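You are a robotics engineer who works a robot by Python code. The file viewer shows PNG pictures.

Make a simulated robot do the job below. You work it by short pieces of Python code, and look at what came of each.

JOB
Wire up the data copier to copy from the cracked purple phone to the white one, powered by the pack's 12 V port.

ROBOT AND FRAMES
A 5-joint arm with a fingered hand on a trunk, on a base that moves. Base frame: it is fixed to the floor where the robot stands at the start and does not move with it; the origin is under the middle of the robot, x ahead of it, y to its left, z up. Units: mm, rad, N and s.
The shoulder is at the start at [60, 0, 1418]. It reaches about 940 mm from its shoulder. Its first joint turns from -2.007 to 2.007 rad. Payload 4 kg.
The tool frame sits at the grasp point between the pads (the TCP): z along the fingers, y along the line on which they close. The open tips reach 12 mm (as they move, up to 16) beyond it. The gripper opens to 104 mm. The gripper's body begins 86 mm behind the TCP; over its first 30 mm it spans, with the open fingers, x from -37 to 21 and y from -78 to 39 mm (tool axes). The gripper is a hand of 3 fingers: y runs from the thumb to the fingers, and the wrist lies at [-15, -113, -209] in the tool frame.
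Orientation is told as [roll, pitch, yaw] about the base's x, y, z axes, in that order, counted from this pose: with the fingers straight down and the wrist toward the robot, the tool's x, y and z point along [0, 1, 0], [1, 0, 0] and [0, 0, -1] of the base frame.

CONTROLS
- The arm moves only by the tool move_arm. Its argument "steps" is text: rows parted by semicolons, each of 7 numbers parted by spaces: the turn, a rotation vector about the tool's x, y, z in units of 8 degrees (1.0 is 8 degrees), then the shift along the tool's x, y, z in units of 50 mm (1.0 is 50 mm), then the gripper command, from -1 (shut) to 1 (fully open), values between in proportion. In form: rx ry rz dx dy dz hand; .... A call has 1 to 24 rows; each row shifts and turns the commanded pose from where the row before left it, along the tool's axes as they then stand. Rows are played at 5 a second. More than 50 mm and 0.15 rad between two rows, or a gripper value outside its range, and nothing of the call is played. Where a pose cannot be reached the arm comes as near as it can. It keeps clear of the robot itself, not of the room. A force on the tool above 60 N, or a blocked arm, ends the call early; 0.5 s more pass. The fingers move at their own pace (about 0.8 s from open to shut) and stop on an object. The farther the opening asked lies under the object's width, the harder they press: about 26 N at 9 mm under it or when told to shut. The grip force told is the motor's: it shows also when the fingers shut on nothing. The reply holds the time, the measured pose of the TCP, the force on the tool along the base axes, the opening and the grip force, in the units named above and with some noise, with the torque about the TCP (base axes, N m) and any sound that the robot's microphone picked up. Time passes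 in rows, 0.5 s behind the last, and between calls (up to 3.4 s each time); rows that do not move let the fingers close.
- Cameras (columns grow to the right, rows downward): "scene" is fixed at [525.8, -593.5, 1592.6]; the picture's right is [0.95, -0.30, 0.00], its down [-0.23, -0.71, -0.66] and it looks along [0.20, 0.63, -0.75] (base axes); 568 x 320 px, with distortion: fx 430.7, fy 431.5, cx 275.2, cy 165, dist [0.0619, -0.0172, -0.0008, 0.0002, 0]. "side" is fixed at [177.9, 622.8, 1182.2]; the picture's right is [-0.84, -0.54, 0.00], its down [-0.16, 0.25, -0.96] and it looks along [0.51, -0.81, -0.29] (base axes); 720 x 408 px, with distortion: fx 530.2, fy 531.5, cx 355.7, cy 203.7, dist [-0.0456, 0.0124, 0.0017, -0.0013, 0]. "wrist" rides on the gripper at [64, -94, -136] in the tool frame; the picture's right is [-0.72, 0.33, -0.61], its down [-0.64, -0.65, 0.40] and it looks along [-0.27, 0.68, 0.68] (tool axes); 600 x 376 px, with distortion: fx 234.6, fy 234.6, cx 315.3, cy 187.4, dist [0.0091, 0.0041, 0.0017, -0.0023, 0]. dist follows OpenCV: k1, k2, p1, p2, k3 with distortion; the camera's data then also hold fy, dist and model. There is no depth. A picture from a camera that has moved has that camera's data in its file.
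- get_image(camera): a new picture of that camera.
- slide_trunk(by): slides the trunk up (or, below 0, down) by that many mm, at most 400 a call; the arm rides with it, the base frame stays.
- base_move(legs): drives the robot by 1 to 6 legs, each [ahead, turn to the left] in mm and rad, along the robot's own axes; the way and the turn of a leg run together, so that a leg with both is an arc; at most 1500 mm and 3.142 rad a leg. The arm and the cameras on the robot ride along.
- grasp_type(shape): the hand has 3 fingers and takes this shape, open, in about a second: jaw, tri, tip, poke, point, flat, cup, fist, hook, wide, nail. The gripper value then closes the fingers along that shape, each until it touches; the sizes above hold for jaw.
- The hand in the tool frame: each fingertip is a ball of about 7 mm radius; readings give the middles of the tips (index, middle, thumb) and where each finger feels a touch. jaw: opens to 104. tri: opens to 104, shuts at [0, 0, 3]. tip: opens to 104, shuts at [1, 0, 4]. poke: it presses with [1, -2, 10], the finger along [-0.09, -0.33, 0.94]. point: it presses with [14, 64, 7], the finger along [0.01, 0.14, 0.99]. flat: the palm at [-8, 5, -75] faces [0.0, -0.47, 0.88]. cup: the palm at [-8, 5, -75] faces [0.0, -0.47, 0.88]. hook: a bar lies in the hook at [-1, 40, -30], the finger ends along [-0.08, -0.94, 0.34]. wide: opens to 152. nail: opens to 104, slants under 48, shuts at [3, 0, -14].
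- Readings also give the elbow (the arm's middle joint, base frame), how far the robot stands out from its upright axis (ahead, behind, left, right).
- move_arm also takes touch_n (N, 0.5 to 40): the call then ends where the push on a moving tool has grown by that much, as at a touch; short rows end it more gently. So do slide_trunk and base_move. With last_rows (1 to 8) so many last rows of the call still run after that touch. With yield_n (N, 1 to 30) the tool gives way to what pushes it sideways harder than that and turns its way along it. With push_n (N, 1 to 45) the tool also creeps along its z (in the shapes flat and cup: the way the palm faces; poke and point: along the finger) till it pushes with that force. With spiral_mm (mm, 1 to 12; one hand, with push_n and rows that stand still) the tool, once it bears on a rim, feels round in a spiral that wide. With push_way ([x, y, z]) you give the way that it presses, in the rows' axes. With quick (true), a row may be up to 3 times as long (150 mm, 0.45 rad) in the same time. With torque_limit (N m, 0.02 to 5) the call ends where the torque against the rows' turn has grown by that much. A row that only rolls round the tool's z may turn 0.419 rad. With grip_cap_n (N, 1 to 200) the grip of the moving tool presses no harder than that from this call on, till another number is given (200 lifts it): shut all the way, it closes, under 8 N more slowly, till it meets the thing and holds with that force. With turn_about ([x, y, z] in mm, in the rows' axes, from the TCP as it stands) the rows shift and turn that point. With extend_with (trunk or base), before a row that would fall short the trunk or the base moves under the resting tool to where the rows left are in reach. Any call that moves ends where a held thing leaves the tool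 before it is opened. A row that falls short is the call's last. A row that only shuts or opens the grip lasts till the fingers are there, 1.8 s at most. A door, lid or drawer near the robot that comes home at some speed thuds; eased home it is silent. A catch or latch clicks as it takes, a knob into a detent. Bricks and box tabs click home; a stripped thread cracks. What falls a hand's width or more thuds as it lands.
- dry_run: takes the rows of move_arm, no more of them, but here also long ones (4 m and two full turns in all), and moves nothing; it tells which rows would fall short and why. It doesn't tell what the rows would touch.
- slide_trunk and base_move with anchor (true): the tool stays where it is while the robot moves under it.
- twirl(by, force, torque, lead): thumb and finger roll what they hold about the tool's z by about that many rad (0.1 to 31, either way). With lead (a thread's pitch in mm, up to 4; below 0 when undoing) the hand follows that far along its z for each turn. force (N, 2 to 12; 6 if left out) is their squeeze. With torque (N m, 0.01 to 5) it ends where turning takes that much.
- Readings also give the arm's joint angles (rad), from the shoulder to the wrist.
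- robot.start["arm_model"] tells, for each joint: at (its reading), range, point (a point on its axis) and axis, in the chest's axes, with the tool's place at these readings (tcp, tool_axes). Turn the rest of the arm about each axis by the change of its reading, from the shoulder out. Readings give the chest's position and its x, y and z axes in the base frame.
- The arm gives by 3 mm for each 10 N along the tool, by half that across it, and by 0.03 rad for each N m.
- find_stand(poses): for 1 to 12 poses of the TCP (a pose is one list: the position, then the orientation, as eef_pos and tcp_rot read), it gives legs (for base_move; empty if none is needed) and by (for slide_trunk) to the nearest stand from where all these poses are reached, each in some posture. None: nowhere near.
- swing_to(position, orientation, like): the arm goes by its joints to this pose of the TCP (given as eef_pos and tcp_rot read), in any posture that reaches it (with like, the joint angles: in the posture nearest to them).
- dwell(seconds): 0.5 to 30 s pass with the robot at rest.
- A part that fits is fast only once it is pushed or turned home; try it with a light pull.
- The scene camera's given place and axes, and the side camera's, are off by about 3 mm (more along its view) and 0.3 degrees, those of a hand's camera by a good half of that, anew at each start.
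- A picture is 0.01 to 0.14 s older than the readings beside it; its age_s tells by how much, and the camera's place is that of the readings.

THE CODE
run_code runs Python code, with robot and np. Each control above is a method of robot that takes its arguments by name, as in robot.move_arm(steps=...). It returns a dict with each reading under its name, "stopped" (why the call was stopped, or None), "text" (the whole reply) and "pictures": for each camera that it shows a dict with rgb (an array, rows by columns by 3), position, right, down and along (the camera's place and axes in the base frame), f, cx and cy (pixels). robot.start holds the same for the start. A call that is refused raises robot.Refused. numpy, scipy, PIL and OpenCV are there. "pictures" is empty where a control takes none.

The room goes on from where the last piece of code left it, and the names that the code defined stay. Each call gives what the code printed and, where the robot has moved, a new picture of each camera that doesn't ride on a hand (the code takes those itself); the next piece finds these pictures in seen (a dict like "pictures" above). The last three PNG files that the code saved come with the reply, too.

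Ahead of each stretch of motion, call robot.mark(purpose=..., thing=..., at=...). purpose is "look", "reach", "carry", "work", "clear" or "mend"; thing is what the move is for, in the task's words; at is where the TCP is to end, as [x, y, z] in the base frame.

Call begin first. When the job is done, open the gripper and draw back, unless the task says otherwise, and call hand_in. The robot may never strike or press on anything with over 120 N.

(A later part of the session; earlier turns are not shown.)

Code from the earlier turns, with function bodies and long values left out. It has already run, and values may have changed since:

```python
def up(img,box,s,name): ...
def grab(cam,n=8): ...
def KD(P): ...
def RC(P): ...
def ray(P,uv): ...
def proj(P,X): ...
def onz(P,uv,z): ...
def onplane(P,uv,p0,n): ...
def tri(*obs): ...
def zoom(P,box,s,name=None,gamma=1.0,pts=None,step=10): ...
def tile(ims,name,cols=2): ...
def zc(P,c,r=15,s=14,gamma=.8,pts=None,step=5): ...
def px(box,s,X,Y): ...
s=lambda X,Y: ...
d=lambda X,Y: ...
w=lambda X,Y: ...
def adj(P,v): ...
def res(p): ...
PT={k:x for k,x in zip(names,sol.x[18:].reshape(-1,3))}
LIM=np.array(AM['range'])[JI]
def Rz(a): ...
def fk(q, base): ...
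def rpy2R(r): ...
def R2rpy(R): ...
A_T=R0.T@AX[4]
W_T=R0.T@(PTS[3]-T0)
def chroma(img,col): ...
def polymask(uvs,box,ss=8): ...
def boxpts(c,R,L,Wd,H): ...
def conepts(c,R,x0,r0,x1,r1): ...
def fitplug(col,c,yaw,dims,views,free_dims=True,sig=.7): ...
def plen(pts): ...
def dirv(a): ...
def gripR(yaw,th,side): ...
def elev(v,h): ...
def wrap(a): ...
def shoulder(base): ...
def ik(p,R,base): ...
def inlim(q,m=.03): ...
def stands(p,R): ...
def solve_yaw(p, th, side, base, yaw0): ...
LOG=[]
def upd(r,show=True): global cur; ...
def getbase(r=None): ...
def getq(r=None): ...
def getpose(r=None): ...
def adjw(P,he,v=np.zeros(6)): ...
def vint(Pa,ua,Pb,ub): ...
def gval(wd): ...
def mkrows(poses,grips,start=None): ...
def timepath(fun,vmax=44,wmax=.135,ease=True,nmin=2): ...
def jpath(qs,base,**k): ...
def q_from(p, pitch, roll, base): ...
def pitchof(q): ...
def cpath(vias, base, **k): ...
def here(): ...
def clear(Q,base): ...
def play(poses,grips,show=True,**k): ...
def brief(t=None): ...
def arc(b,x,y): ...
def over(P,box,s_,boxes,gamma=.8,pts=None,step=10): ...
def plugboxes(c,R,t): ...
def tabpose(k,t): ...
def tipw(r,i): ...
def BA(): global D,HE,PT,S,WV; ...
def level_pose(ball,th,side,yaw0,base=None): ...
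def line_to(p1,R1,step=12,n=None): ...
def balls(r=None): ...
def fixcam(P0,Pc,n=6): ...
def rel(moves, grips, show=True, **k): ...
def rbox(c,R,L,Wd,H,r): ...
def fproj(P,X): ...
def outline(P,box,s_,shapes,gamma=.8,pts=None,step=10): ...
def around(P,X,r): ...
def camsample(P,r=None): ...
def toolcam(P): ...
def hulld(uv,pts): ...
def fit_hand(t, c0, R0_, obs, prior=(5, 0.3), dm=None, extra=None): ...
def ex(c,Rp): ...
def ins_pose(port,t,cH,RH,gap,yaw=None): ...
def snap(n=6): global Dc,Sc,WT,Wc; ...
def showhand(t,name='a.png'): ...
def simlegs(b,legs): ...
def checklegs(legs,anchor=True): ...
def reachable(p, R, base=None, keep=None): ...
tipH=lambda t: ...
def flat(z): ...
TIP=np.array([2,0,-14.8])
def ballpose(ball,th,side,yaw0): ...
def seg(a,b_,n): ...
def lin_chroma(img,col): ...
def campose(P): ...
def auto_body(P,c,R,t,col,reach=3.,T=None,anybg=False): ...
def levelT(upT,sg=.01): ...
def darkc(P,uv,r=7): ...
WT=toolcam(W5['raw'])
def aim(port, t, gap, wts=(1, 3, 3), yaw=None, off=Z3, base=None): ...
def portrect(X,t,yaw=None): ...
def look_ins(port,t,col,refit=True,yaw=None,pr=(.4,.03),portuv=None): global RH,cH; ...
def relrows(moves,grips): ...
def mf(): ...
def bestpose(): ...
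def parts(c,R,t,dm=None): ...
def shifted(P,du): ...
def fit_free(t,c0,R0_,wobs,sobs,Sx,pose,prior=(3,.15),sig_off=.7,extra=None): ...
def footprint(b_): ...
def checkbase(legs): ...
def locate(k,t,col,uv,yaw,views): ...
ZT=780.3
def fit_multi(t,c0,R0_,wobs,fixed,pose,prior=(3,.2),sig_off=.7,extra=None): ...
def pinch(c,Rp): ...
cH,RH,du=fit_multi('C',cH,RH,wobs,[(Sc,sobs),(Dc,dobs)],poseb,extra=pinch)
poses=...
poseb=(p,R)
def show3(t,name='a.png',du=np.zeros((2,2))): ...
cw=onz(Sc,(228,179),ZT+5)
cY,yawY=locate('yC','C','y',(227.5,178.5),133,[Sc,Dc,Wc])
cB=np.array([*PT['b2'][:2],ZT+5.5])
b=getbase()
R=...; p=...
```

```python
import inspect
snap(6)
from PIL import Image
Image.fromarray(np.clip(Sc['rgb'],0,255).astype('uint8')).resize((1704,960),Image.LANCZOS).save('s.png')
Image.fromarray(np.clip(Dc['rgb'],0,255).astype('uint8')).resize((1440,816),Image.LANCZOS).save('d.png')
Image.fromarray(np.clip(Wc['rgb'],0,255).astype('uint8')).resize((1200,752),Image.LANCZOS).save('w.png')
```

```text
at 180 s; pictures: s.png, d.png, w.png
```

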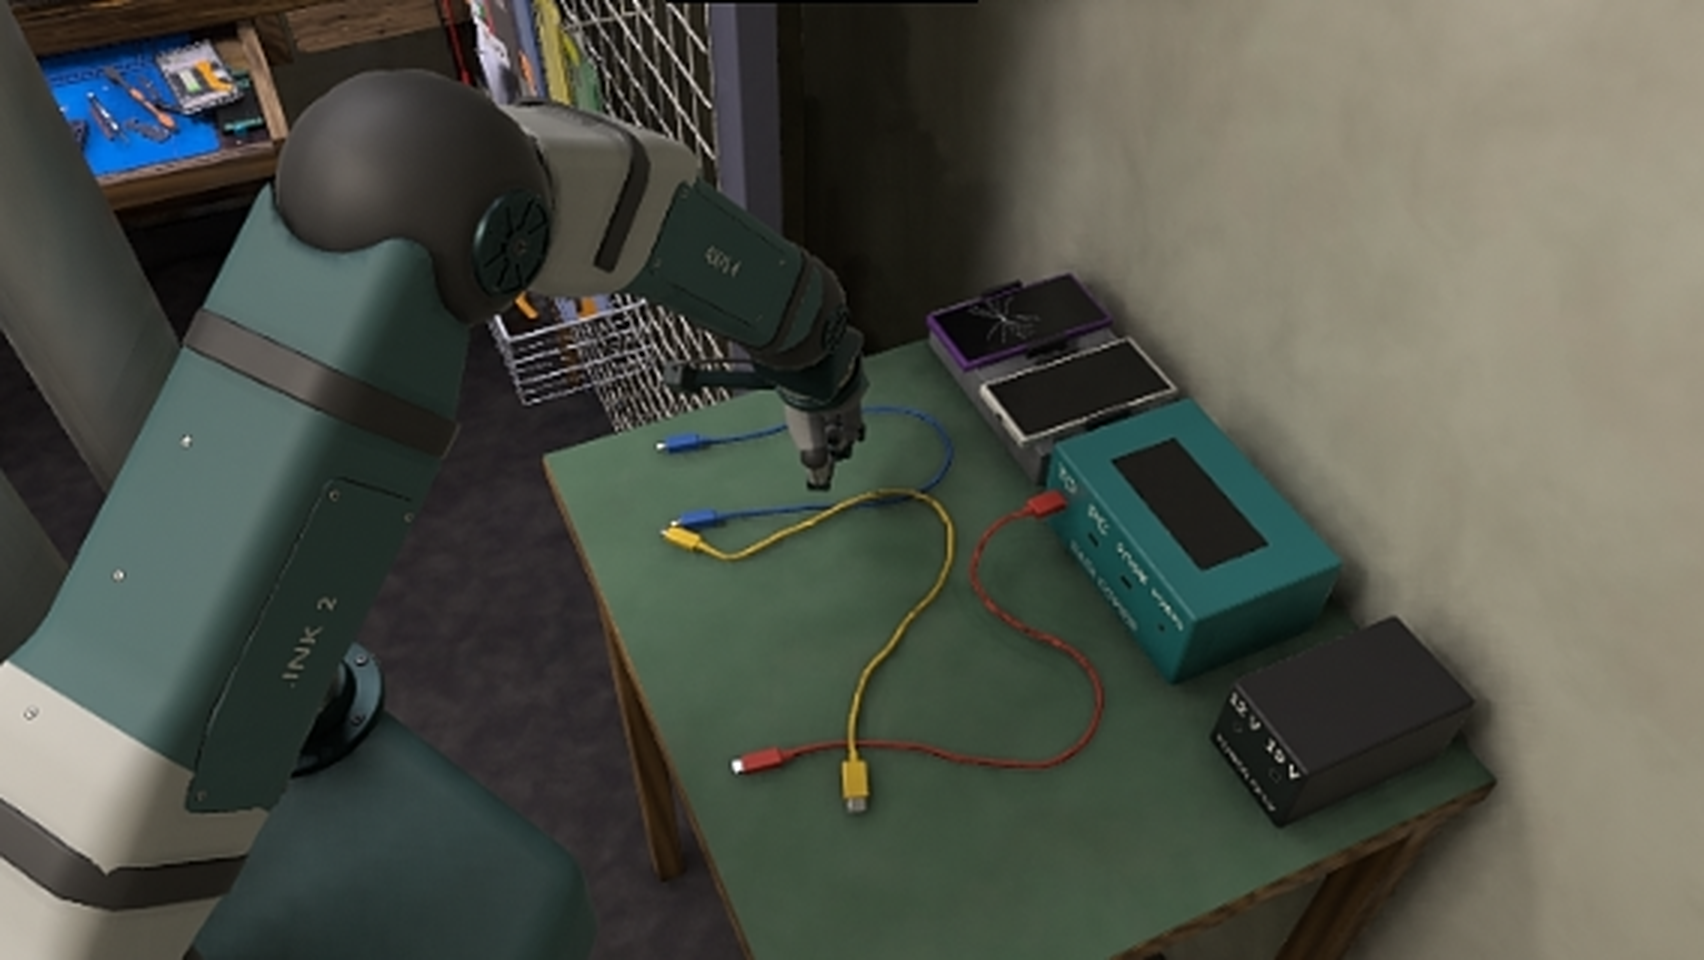

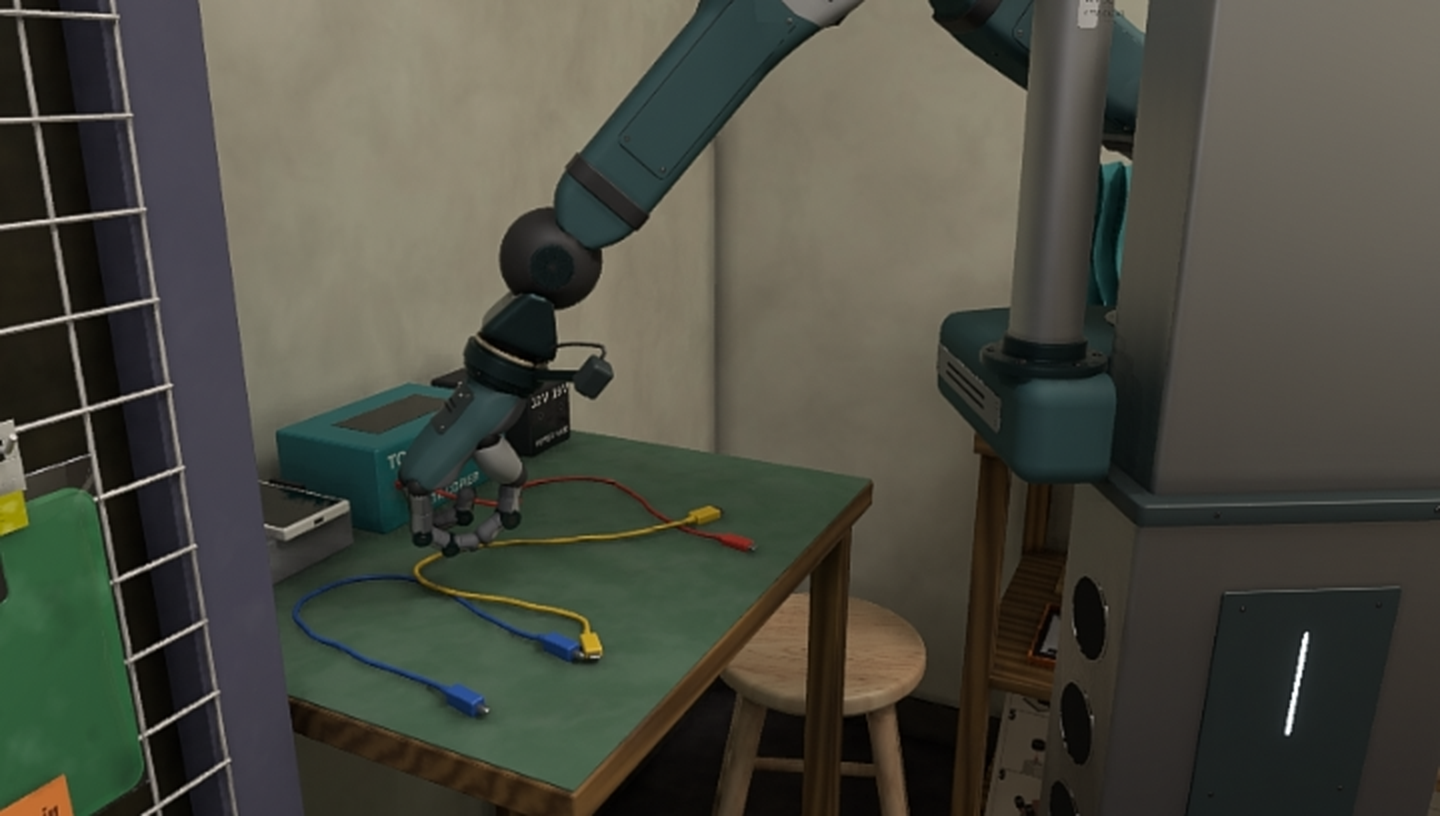

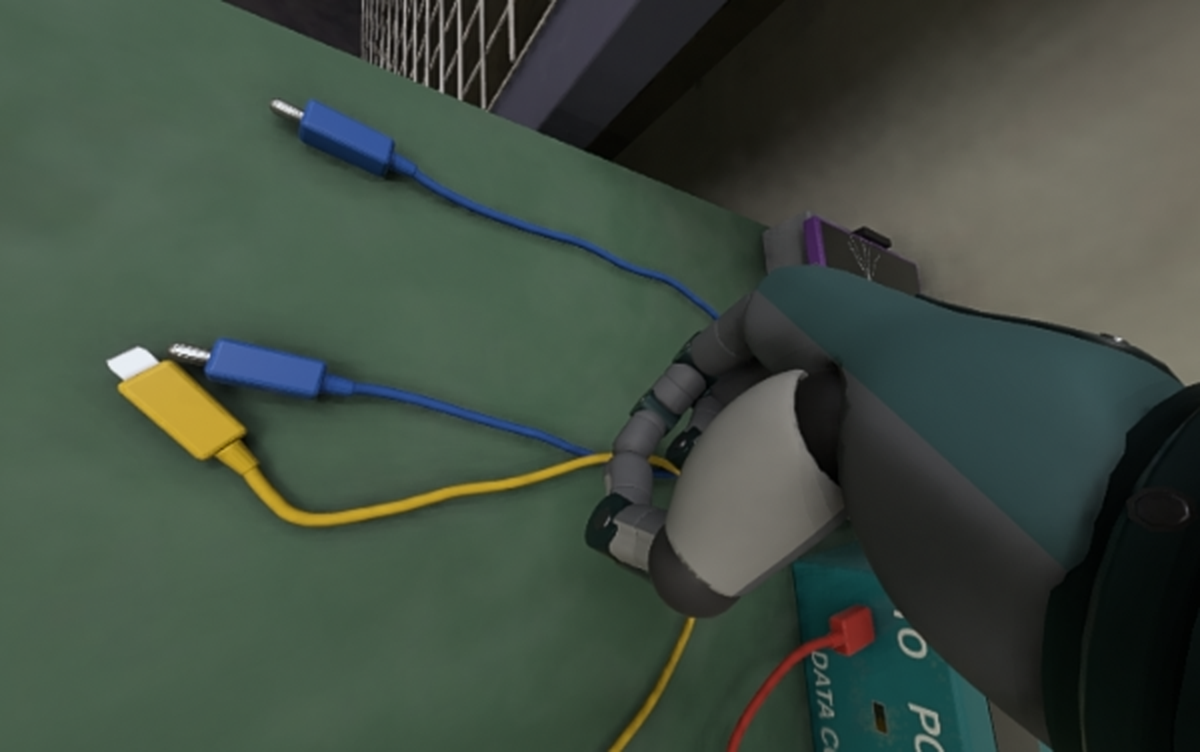

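```python
print(LIM, A_T, W_T)
seen_=set()
for r in LOG:
    if r.get('shape')=='nail' or 'nail' in str(r.get('shape')):
        k=round(r['opening'])
        if k not in seen_: seen_.add(k); print(r['opening'],r['fingertips'],r['grip_force'])
print(getbase(), getq(), here())
base=getbase(); Ry=Rz(yawY)
for th in (-5,-10,-15,-20):
    b=cY+Ry@[-21,8,0]; b[2]=ZT+8.7
    p,R=ballpose(b,np.radians(th),1,yawY); q,e=ik(p,R,base); print(th,p,q,np.degrees(np.arctan2(R[1,1],R[0,1]))-90,pitchof(q),clear([q],base))
```

```text
[[-1.95  1.95]
 [-0.31  2.71]
 [ 0.03  2.57]
 [-2.01  2.01]
 [-3.    3.  ]] [0.  0.6 0.8] [ -15.09 -113.41 -209.26]
99.4 [[-0.1, 57.2, 2.4], [-9.0, -2.9, -48.0], [-0.3, -53.3, 3.3]] 0.0
29.1 [[2.3, 22.0, -14.5], [-9.2, -4.4, -46.9], [1.8, -22.1, -15.1]] 0.0
29.6 [[2.3, 22.0, -14.5], [-9.2, -4.4, -46.9], [1.9, -23.4, -15.1]] 0.1
9.8 [[2.9, 10.1, -13.0], [-9.5, -3.4, -53.5], [3.1, -17.8, -14.1]] 4.5
8.0 [[3.3, 10.1, -12.0], [-9.6, -2.5, -58.7], [2.6, -16.8, -13.8]] 12.1
8.7 [[5.1, 10.6, -13.8], [-9.5, -1.5, -58.2], [3.3, -15.1, -14.6]] 17.7
32.4 [[2.1, 23.0, -13.8], [-8.8, -3.5, -48.0], [2.4, -24.3, -14.6]] 0.1
27.7 [[2.4, 20.8, -13.8], [-9.2, -3.9, -46.9], [2.1, -21.4, -15.3]] 0.0
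7.3 [[4.7, 6.8, -12.9], [-8.0, -3.4, -56.1], [3.1, -18.1, -14.3]] 5.3
4.2 [[3.8, 7.8, -11.6], [-7.5, -3.5, -57.3], [2.5, -14.7, -14.3]] 11.7
0.3 [[4.2, 2.8, -14.1], [-9.5, -4.1, -51.9], [1.9, -6.6, -15.4]] 8.1
14.9 [[3.8, 9.4, -13.9], [-8.7, -3.4, -47.1], [1.7, -21.4, -14.9]] 0.0
(267.6, -286.1, np.float64(-0.9528368155368118), 1092.4) [-1.69  0.82  1.6   0.28 -0.29] (array([745.7,  70.2, 826.1]), np.float64(-1.1284049033688248), np.float64(-0.2917513819326687))
-5 [632.74  65.14 774.08] [-1.87  1.23  1.    1.56 -3.  ] -223.93526170261953 -2.2215682445195264 (49, 'lim', array([0.08, 1.47, 0.97, 0.45, 0.  ]))
-10 [633.63  64.2  774.08] [-1.88  1.26  0.96  1.59 -2.86] -229.9699388242435 -2.2364400039364063 (43, 'lim', array([0.08, 1.45, 0.92, 0.42, 0.15]))
-15 [634.31  63.09 774.19] [-1.88  1.3   0.89  1.64 -2.72] -235.66923386718184 -2.260496901999435 (35, 'lim', array([0.07, 1.41, 0.86, 0.37, 0.28]))
-20 [634.79  61.88 774.41] [-1.89  1.35  0.81  1.71 -2.6 ] -240.9110881108962 -2.2928006234591063 (27, 'lim', array([0.07, 1.36, 0.77, 0.3 , 0.4 ]))
at 180 s; pictures: none, as the robot has not moved
```

```python
b=cY+Ry@[-20,8,0]; b[2]=ZT+8.7+22
p,R=ballpose(b,np.radians(-10),1,yawY); q,e=ik(p,R,base)
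h=here()
poses,Q=cpath([h,((h[0]+p)/2+[0,-15,35],(h[1]+pitchof(q))/2+.1,(h[2]+q[4])/2),(p,pitchof(q),q[4])],base)
print(len(poses),clear(Q,base)); print(np.array([x[0] for x in poses]))
print(robot.dry_run(steps='; '.join(mkrows(poses,[gval(28)]*len(poses))[:24]))['text'][:600])
```

```text
24 (42, 'lim', array([0.07, 1.11, 0.95, 0.4 , 0.15]))
[[742.64  68.55 828.75]
 [737.56  65.94 832.63]
 [732.52  63.52 835.9 ]
 [727.51  61.31 838.59]
 [722.52  59.31 840.78]
 [717.56  57.54 842.51]
 [712.61  56.02 843.84]
 [707.69  54.75 844.8 ]
 [702.78  53.75 845.46]
 [697.88  53.04 845.86]
 [692.99  52.63 846.05]
 [688.11  52.54 846.06]
 [683.23  52.63 845.41]
 [678.36  52.87 843.92]
 [673.49  53.26 841.61]
 [668.63  53.82 838.54]
 [663.77  54.57 834.74]
 [658.92  55.52 830.25]
 [654.07  56.69 825.11]
 [649.24  58.1  819.38]
 [644.41  59.76 813.1 ]
 [639.6   61.69 806.32]
 [634.8   63.9  799.08]
 [632.89  64.87 796.08]]
every row is in reach
fingertips at the last pose, as now bent (base frame): [[630.0, 62.0, 810.0], [624.0, 82.0, 841.0], [637.0, 72.0, 811.0]]
at 180 s; pictures: scene, side
```

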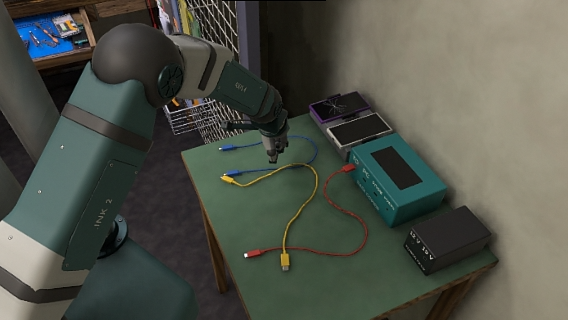

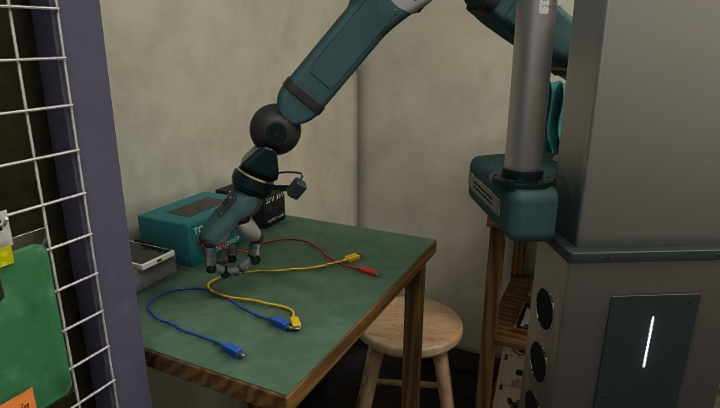

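```python
robot.mark(purpose='mend',thing='yellow cable USB-C plug',at=(p-[0,0,22]).round().tolist())
play(poses,gval(28))
snap(8)
def ballc(i,dz=0): 
    c=tipw(cur,i)+[0,0,dz]; return c+7*np.array([[np.cos(a),np.sin(a),0] for a in np.linspace(0,6.28,16)])
dz=ZT+8.7-balls()[2]; print(balls(),dz,Ry.T@(tipw(cur,2)-cY),Ry.T@(tipw(cur,0)-cY))
sh=list(parts(cY,Ry,'C'))+[ballc(0,dz),ballc(2,dz)]
tile([outline(Wc,around(Wc,cY,60),5,sh),outline(Sc,around(Sc,cY,30),10,sh),outline(Dc,around(Dc,cY,40),7.5,sh),zoom(Dc,(100,60,420,380),1.87,step=40)],'a.png',2)
```

```text
t 185.0 stop: None pos [632.2, 65.7, 796.1] F [0.3, 0.8, 0.1] T [-0.01, 0.0, 0.04] open 28.3 grip 0.1 tips [[2.5, 20.4, -14.4], [-8.6, -3.6, -47.4], [2.2, -22.4, -14.8]] q [-1.88  1.22  0.97  1.62 -2.85] chest [267.7, -286.2, 1092.4]
   joints allow a turn about the tool's z of : [0.0, 0.0]
   stops so far : 1
   err [-0.69  0.83  0.02] [-0.03 -0.1  -0.12]
[632.8   66.52 810.89] -21.886918933743118 [-22.13 -14.31  26.24] [-16.7   28.15  25.85]
at 185 s; pictures: scene, side, a.png
```

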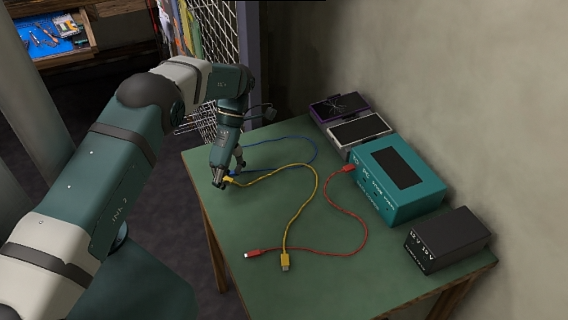

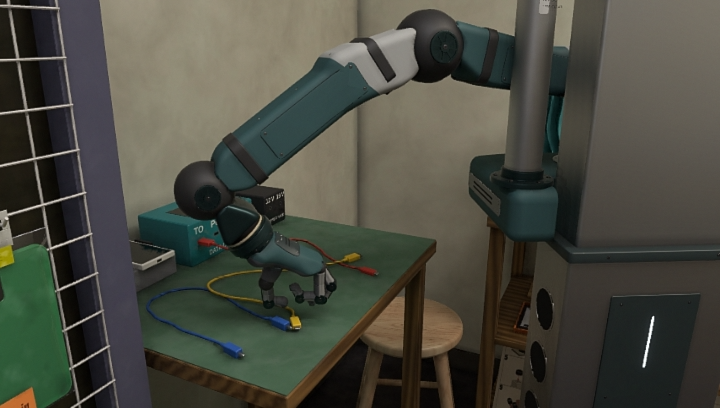

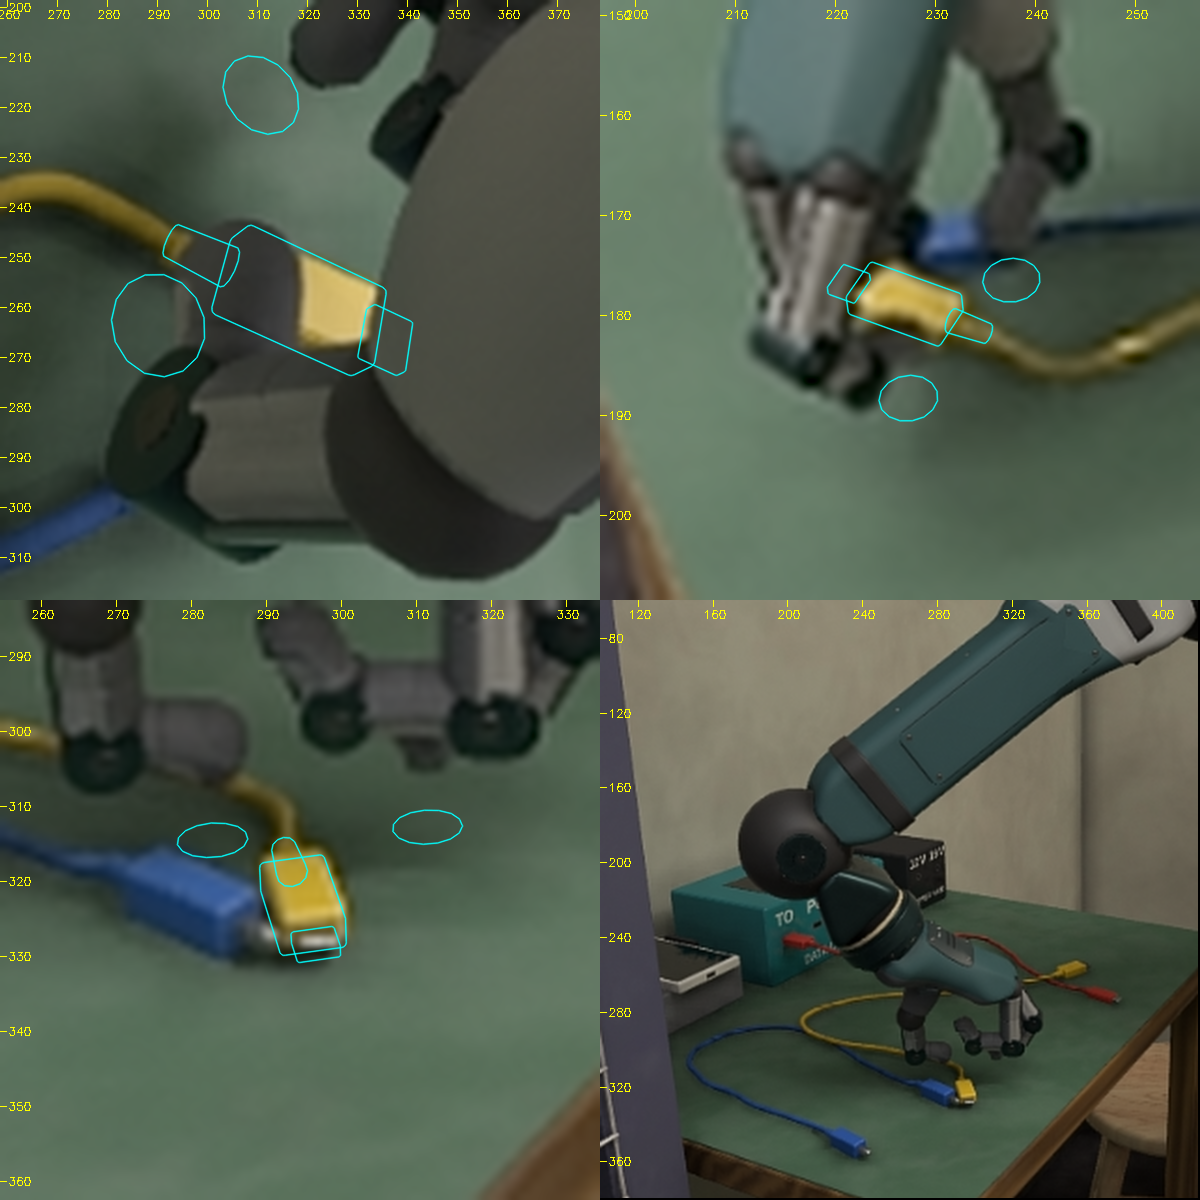

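```python
THO=np.array([-0.3,-54.5,3.3])
def thumbpose(xy,h,th=-10):
    X=cY+Ry@[xy[0],xy[1],0]; X[2]=ZT+h; R=gripR(yawY,np.radians(th),1); p,R,e=reachable(X-R@THO,R,keep=THO); return p,R
P1=thumbpose((-21,-13.5),24); print(P1[0],getpose()[0],ik(*P1,getbase()))
play(seg(getpose(),P1,4),[gval(50),gval(75),1,1])
snap(8); dz=ZT+8-tipw(cur,2)[2]; print(Ry.T@(tipw(cur,2)-cY),tipw(cur,2),tipw(cur,0))
sh=list(parts(cY,Ry,'C'))+[ballc(2,dz)]
tile([outline(Wc,around(Wc,cY,60),5,sh),outline(Sc,around(Sc,cY,30),10,sh),outline(Dc,around(Dc,cY,40),7.5,sh),zoom(Dc,(100,60,420,380),1.87,step=40)],'a.png',2)
```

```text
[606.51  44.87 807.6 ] [632.2  65.7 796.1] (array([-1.9 ,  1.08,  1.21,  1.51, -2.86]), np.float64(-1.486512386913104e-14))
t 186.3 stop: None pos [606.7, 45.0, 807.9] F [0.0, 0.4, 0.0] T [-0.02, -0.01, -0.03] open 102.2 grip 0.1 tips [[-0.1, 59.8, 2.1], [-8.6, -3.6, -47.4], [1.3, -60.3, 1.9]] q [-1.9   1.09  1.2   1.51 -2.85] chest [267.8, -286.2, 1092.4]
   joints allow a turn about the tool's z of : [0.0, 0.0]
   stops so far : 1
   err [0.19 0.13 0.3 ] [ 0.1  -0.07 -0.17]
[-23.22 -19.31  21.53] [653.23  83.39 806.37] [561.79   5.53 805.69]
at 186 s; pictures: scene, side, a.png
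```

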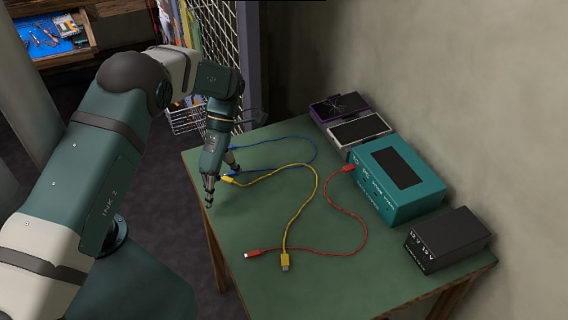

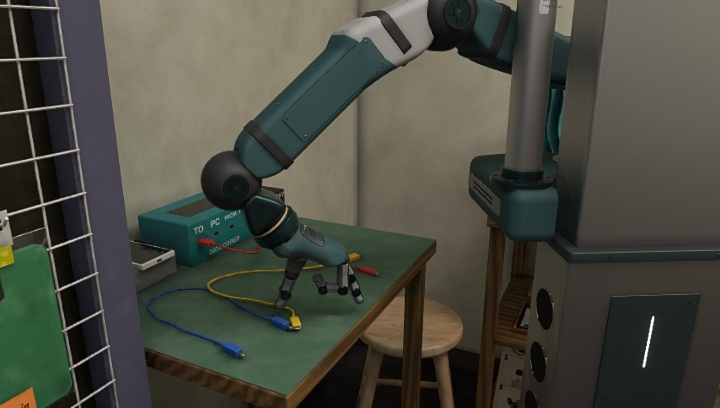

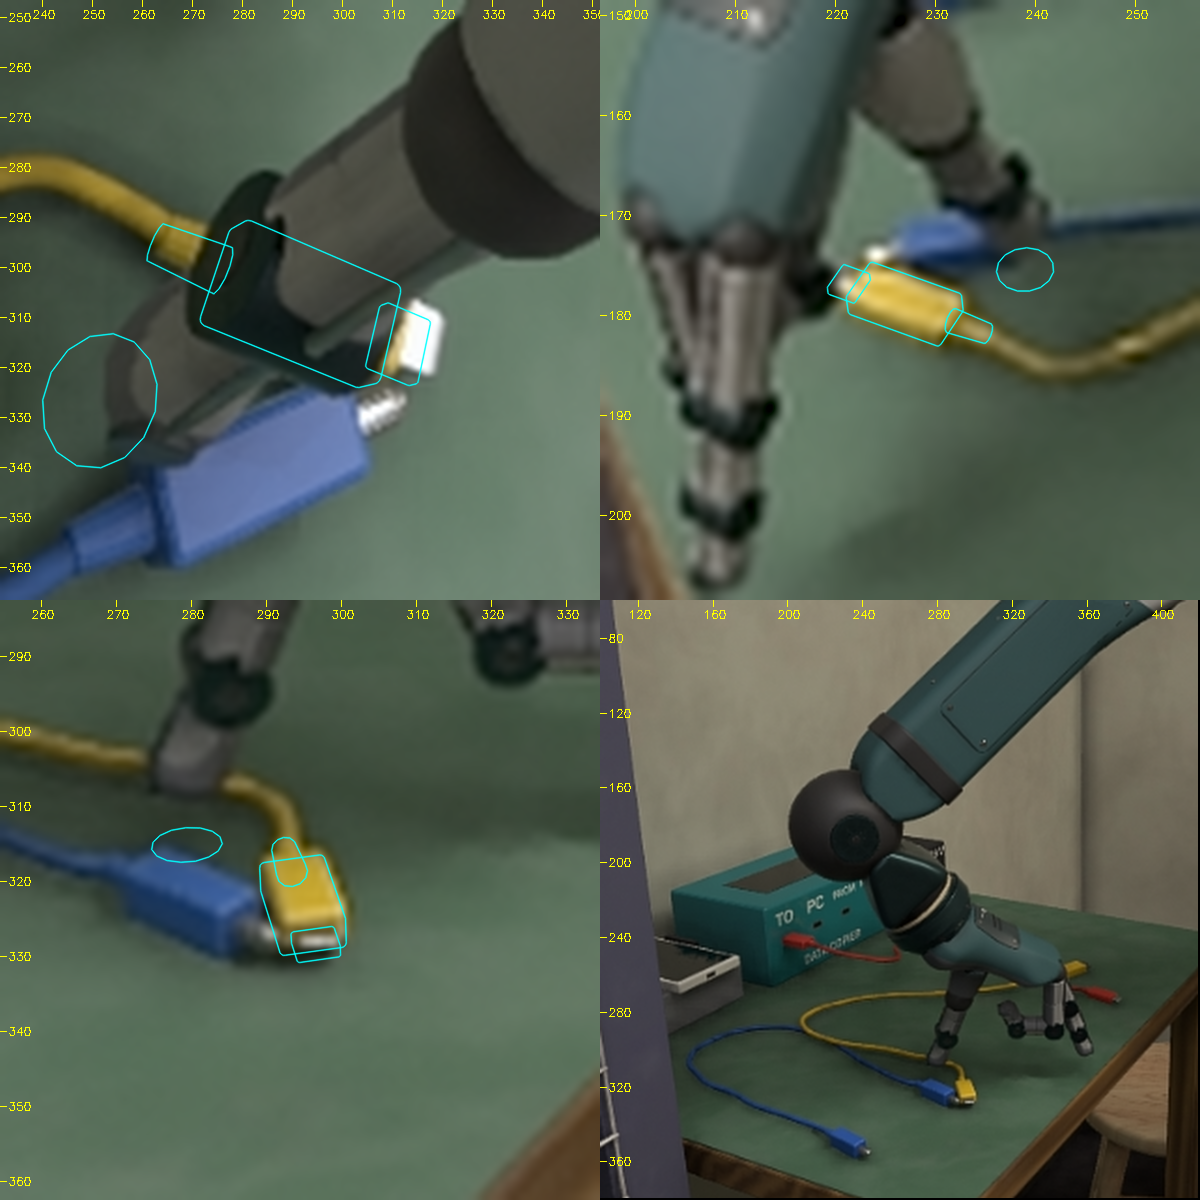

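```python
THO=np.array([1.0,-60.3,1.9])
vs=[thumbpose(xy,h) for xy,h in [((-21,-15),18),((-20,-14),12),((-18,-13.5),9.7),((-14,-12),9.7),((-10,-7),9.7),((-7,0),9.7),((-6,8),9.7),((-6,16),9.7),((-6,23),9.7)]]
print([ik(*v,getbase())[0] for v in (vs[0],vs[-1])])
robot.mark(purpose='mend',thing='yellow cable USB-C plug',at=vs[-1][0].round().tolist())
play(vs,1,touch_n=4)
snap(8); print(Ry.T@(tipw(cur,2)-cY),tipw(cur,2),tipw(cur,0))
cc=tipw(cur,2); sh=[ballc(2,0)]
tile([outline(Wc,around(Wc,cc,60),5,sh),outline(Sc,around(Sc,cc,30),10,sh),outline(Dc,around(Dc,cc,40),7.5,sh),zoom(Dc,(100,60,420,380),1.87,step=40)],'a.png',2)
```

```text
[array([-1.9 ,  1.09,  1.23,  1.49, -2.86]), array([-1.94,  1.01,  1.42,  1.37, -2.86])]
t 187.7 stop: stopped in row 3: the force on the tool changed by as much as was asked; the commanded pose now lies on the row's line, as far along as the tool got pos [601.2, 42.3, 797.4] F [0.0, 0.2, -1.0] T [0.01, -0.02, 0.0] open 102.1 grip 0.1 tips [[-0.3, 57.5, 1.7], [-8.6, -3.6, -47.4], [0.3, -60.0, 1.4]] q [-1.9   1.09  1.22  1.49 -2.86] chest [267.8, -286.1, 1092.4]
   joints allow a turn about the tool's z of : [0.0, 0.0]
   stops so far : 1
   stopped in row 3 : the force on the tool changed by as much as was asked; the commanded pose now lies on the row's line, as far along as the tool got
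   err [33.68 19.36  5.7 ] [-0.06  0.1  -2.03]
[-19.26 -13.51  11.11] [646.4   81.76 795.95] [558.22   4.1  795.79]
at 188 s; pictures: scene, side, a.png
```

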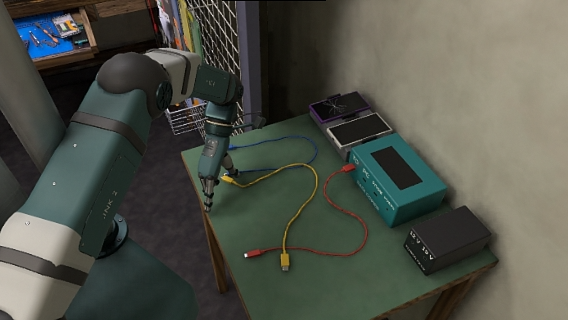

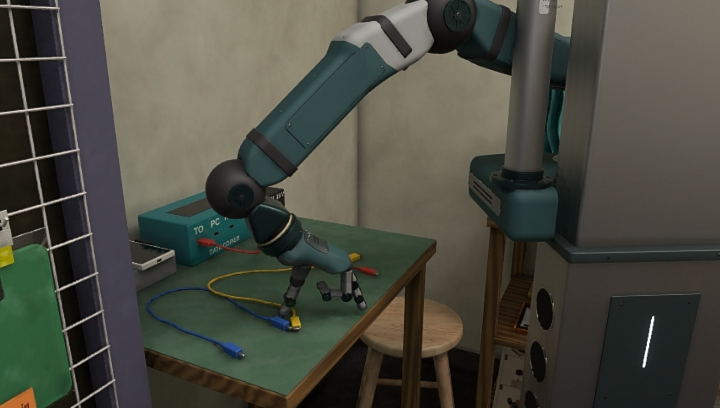

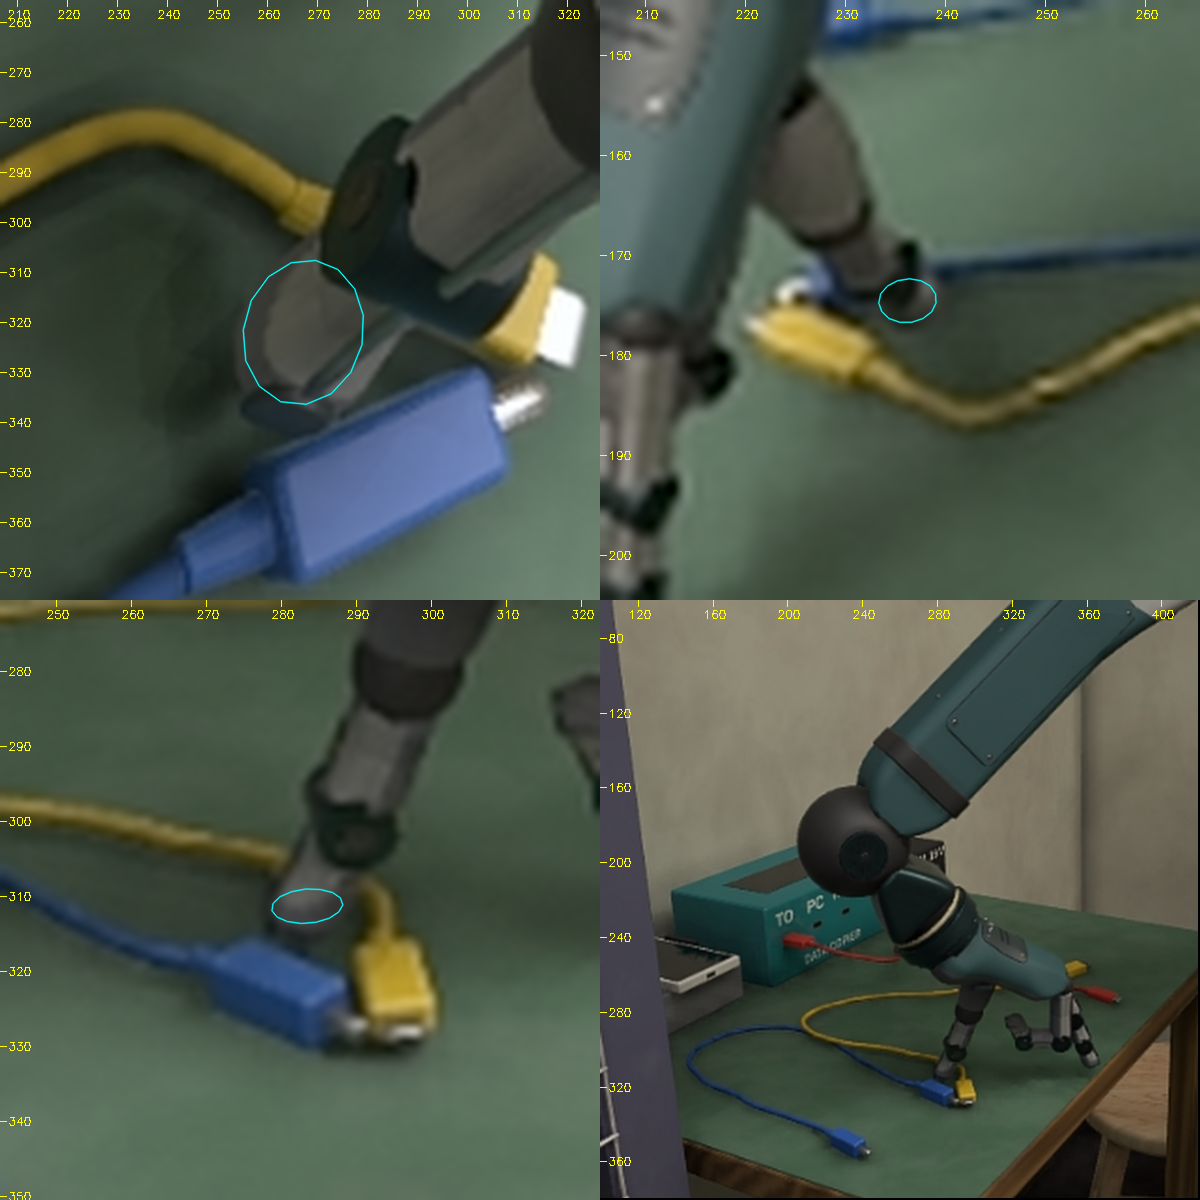

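```python
vs=[thumbpose(xy,h) for xy,h in [((-19,-10),15),((-17,-9),12.5),((-14,-8),10.5),((-10,-5),10.5),((-7,0),10.5),((-6,8),10.5),((-6,16),10.5),((-6,23),10.5)]]
play(vs,1,touch_n=4)
snap(8); print(Ry.T@(tipw(cur,2)-cY),tipw(cur,2),tipw(cur,0))
cc=tipw(cur,2); sh=[ballc(2,0)]
tile([outline(Wc,around(Wc,cc,60),5,sh),outline(Sc,around(Sc,cc,30),10,sh),outline(Dc,around(Dc,cc,40),7.5,sh),zoom(Dc,(100,60,420,380),1.87,step=40)],'a.png',2)
```

```text
t 190.0 stop: None pos [569.4, 23.7, 792.0] F [0.9, -0.8, -0.2] T [-0.02, -0.01, -0.01] open 103.9 grip 0.0 tips [[-0.3, 57.5, 1.7], [-8.6, -3.6, -47.4], [-0.4, -60.1, 2.1]] q [-1.94  1.01  1.41  1.38 -2.85] chest [267.7, -286.3, 1092.4]
   joints allow a turn about the tool's z of : [0.0, 0.0]
   stops so far : 1
   err [ 1.88  0.75 -0.5 ] [-0.06 -0.14 -0.19]
[-5.74 21.29  5.08] [613.01  65.06 789.92] [527.67 -15.86 790.22]
at 190 s; pictures: scene, side, a.png
```

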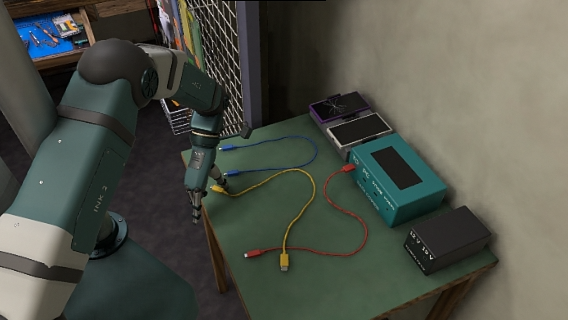

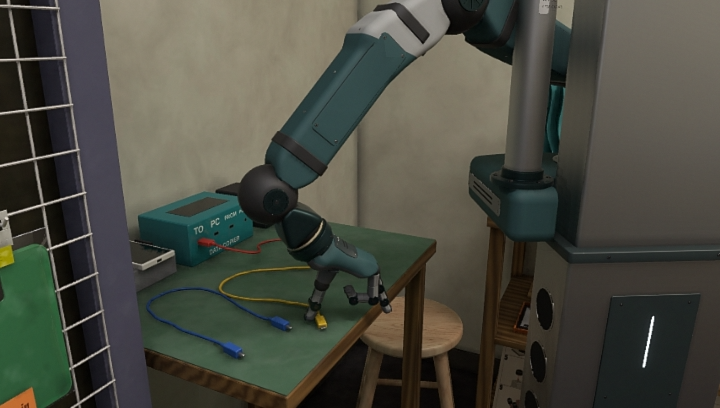

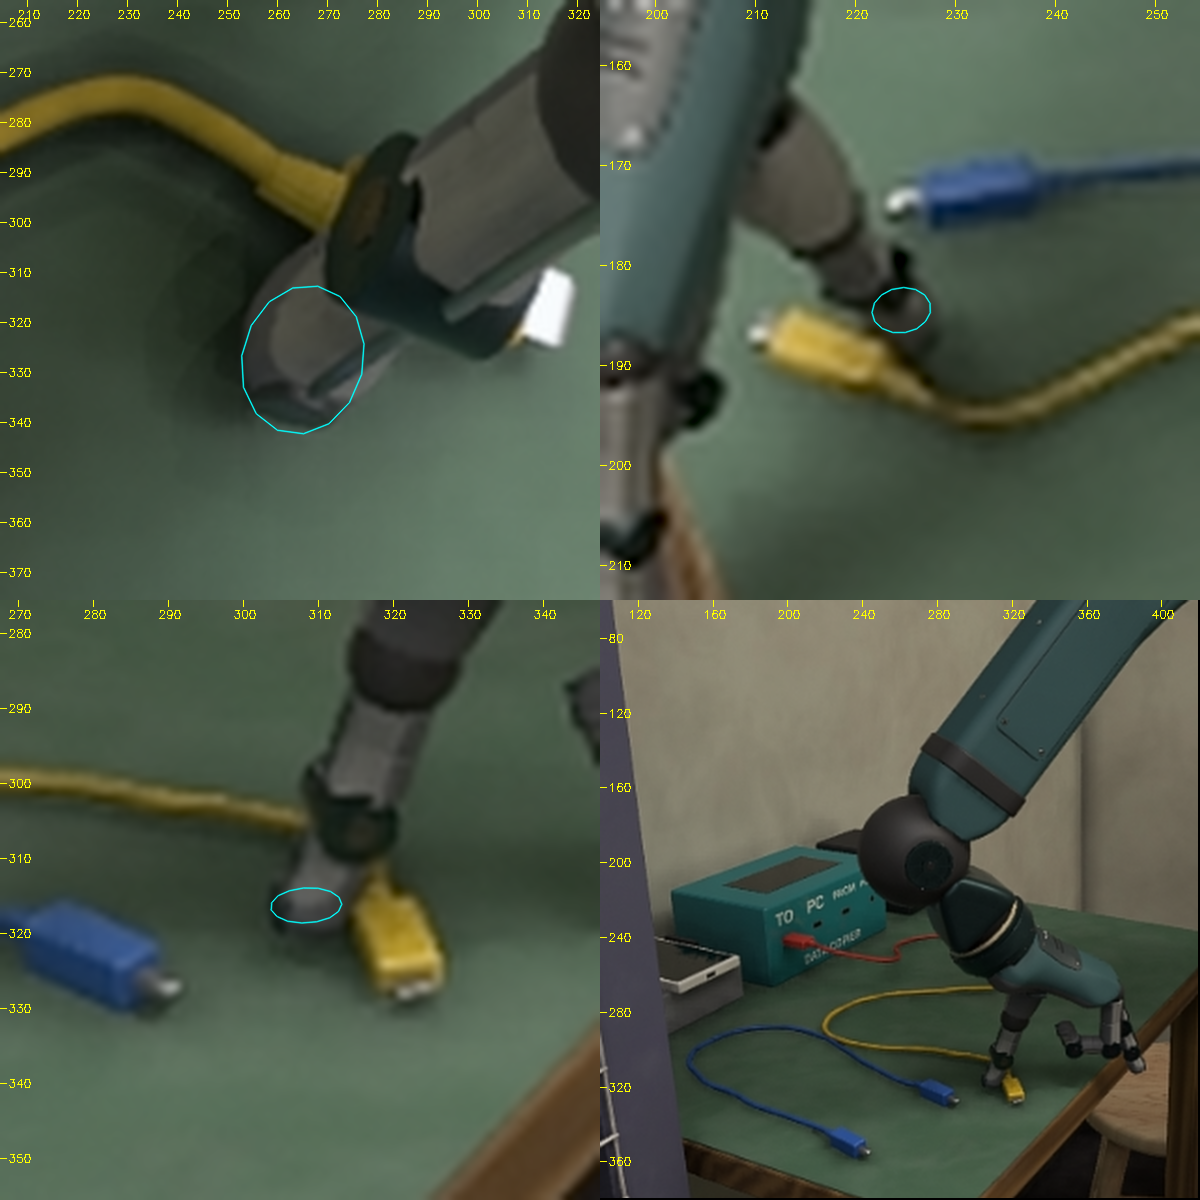

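```python
cY,yawY=locate('yC','C','yellow' if 'yellow' in inspect.getsource(auto_body) else 'y',(217,188),139,[Sc,Dc])
```

```text
fit [ 1.31 -2.33  0.24] [-0.   -0.05  1.15] sd [0.39 0.39 0.14] [0.17 0.17 1.63] rms 0.99
fit [ 0.39 -0.38  0.03] [ 0.   -0.   -0.26] sd [0.41 0.39 0.14] [0.17 0.17 1.59] rms 1.0
fit [ 0.02 -0.01  0.  ] [-0.    0.   -0.23] sd [0.41 0.39 0.14] [0.17 0.17 1.56] rms 0.99
yC [595.25  59.47 784.07] 139.65771308291835 [15, 22]
at 190 s; pictures: a.png
```

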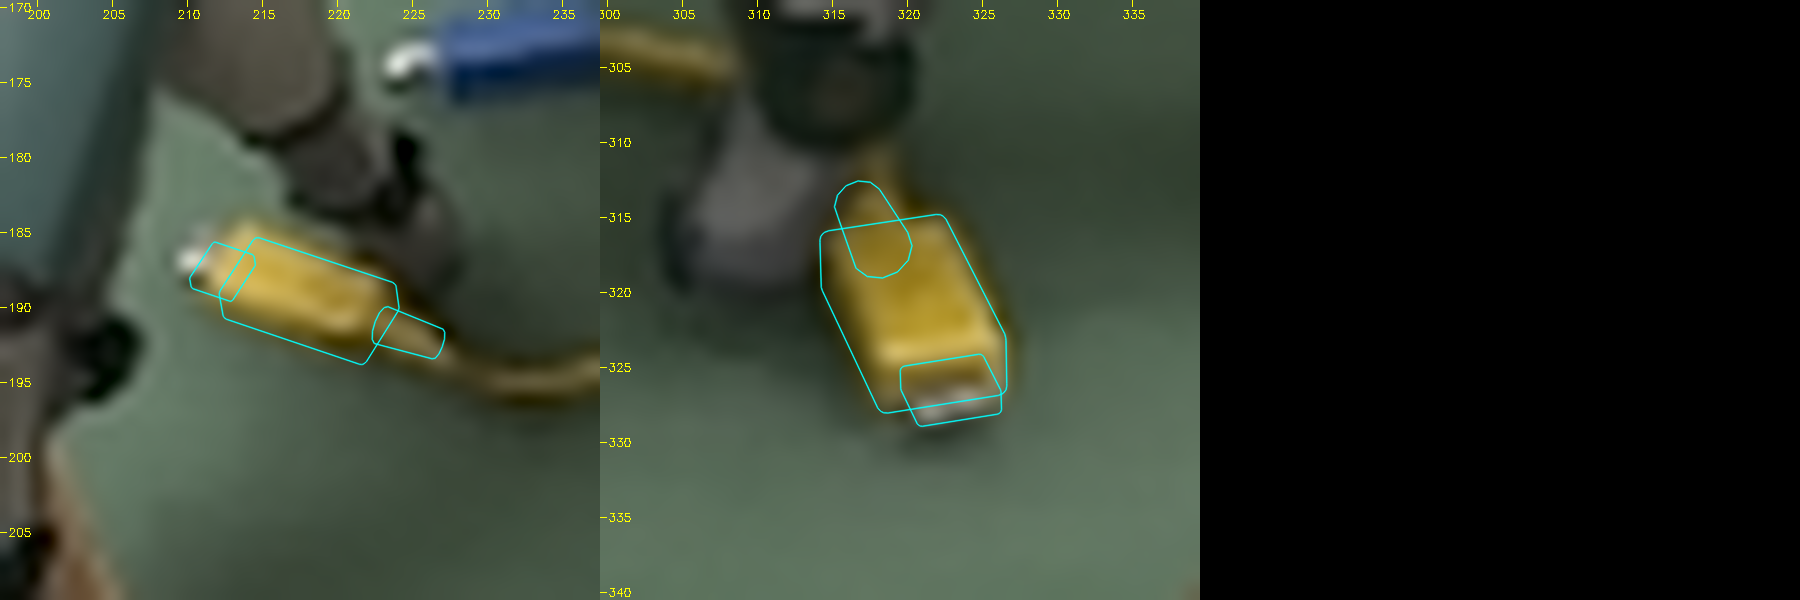

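```python
Ry=Rz(yawY); base=getbase()
b=cY+Ry@[-2,0.5,0]; b[2]=ZT+8.7+10
Pg=ballpose(b,np.radians(-10),1,yawY); print(ik(*Pg,base)[0],np.degrees(np.arctan2(Pg[1][1,1],Pg[1][0,1]))-90)
ps=seg(getpose(),Pg,5); zs=[797,797,794,788,Pg[0][2]]
fr=[.15,.45,.8,.97,1]; p0=getpose()[0]
ps=[(np.r_[(p0+(Pg[0]-p0)*f)[:2],z],x[1]) for f,z,x in zip(fr,zs,ps)]
robot.mark(purpose='reach',thing='yellow cable USB-C plug',at=(Pg[0]-[0,0,10]).round().tolist())
play(ps,[gval(85),gval(55),gval(28),gval(28),gval(28)])
snap(8); dz=ZT+8.7-balls()[2]; print(balls(),Ry.T@(tipw(cur,2)-cY),Ry.T@(tipw(cur,0)-cY))
sh=list(parts(cY,Ry,'C'))+[ballc(0,dz),ballc(2,dz)]
tile([outline(Wc,around(Wc,cY,60),5,sh),outline(Sc,around(Sc,cY,30),10,sh),outline(Dc,around(Dc,cY,40),7.5,sh),zoom(Dc,(100,60,420,380),1.87,step=40)],'a.png',2)
```

```text
[-1.93  1.15  1.16  1.5  -2.86] -226.99643587041197
t 191.7 stop: None pos [595.5, 56.6, 785.0] F [-0.3, 0.0, 0.8] T [-0.01, 0.01, 0.0] open 34.9 grip 0.1 tips [[2.1, 22.1, -13.9], [-8.6, -3.6, -47.4], [0.9, -25.4, -14.7]] q [-1.93  1.15  1.16  1.5  -2.86] chest [267.6, -286.3, 1092.4]
   joints allow a turn about the tool's z of : [0.0, 0.0]
   stops so far : 1
   err [-1.36 -0.75  0.92] [-0.05  0.27  0.12]
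[596.08  58.47 799.34] [ -3.33 -23.46  15.46] [ 0.77 23.89 15.07]
at 192 s; pictures: scene, side, a.png
```

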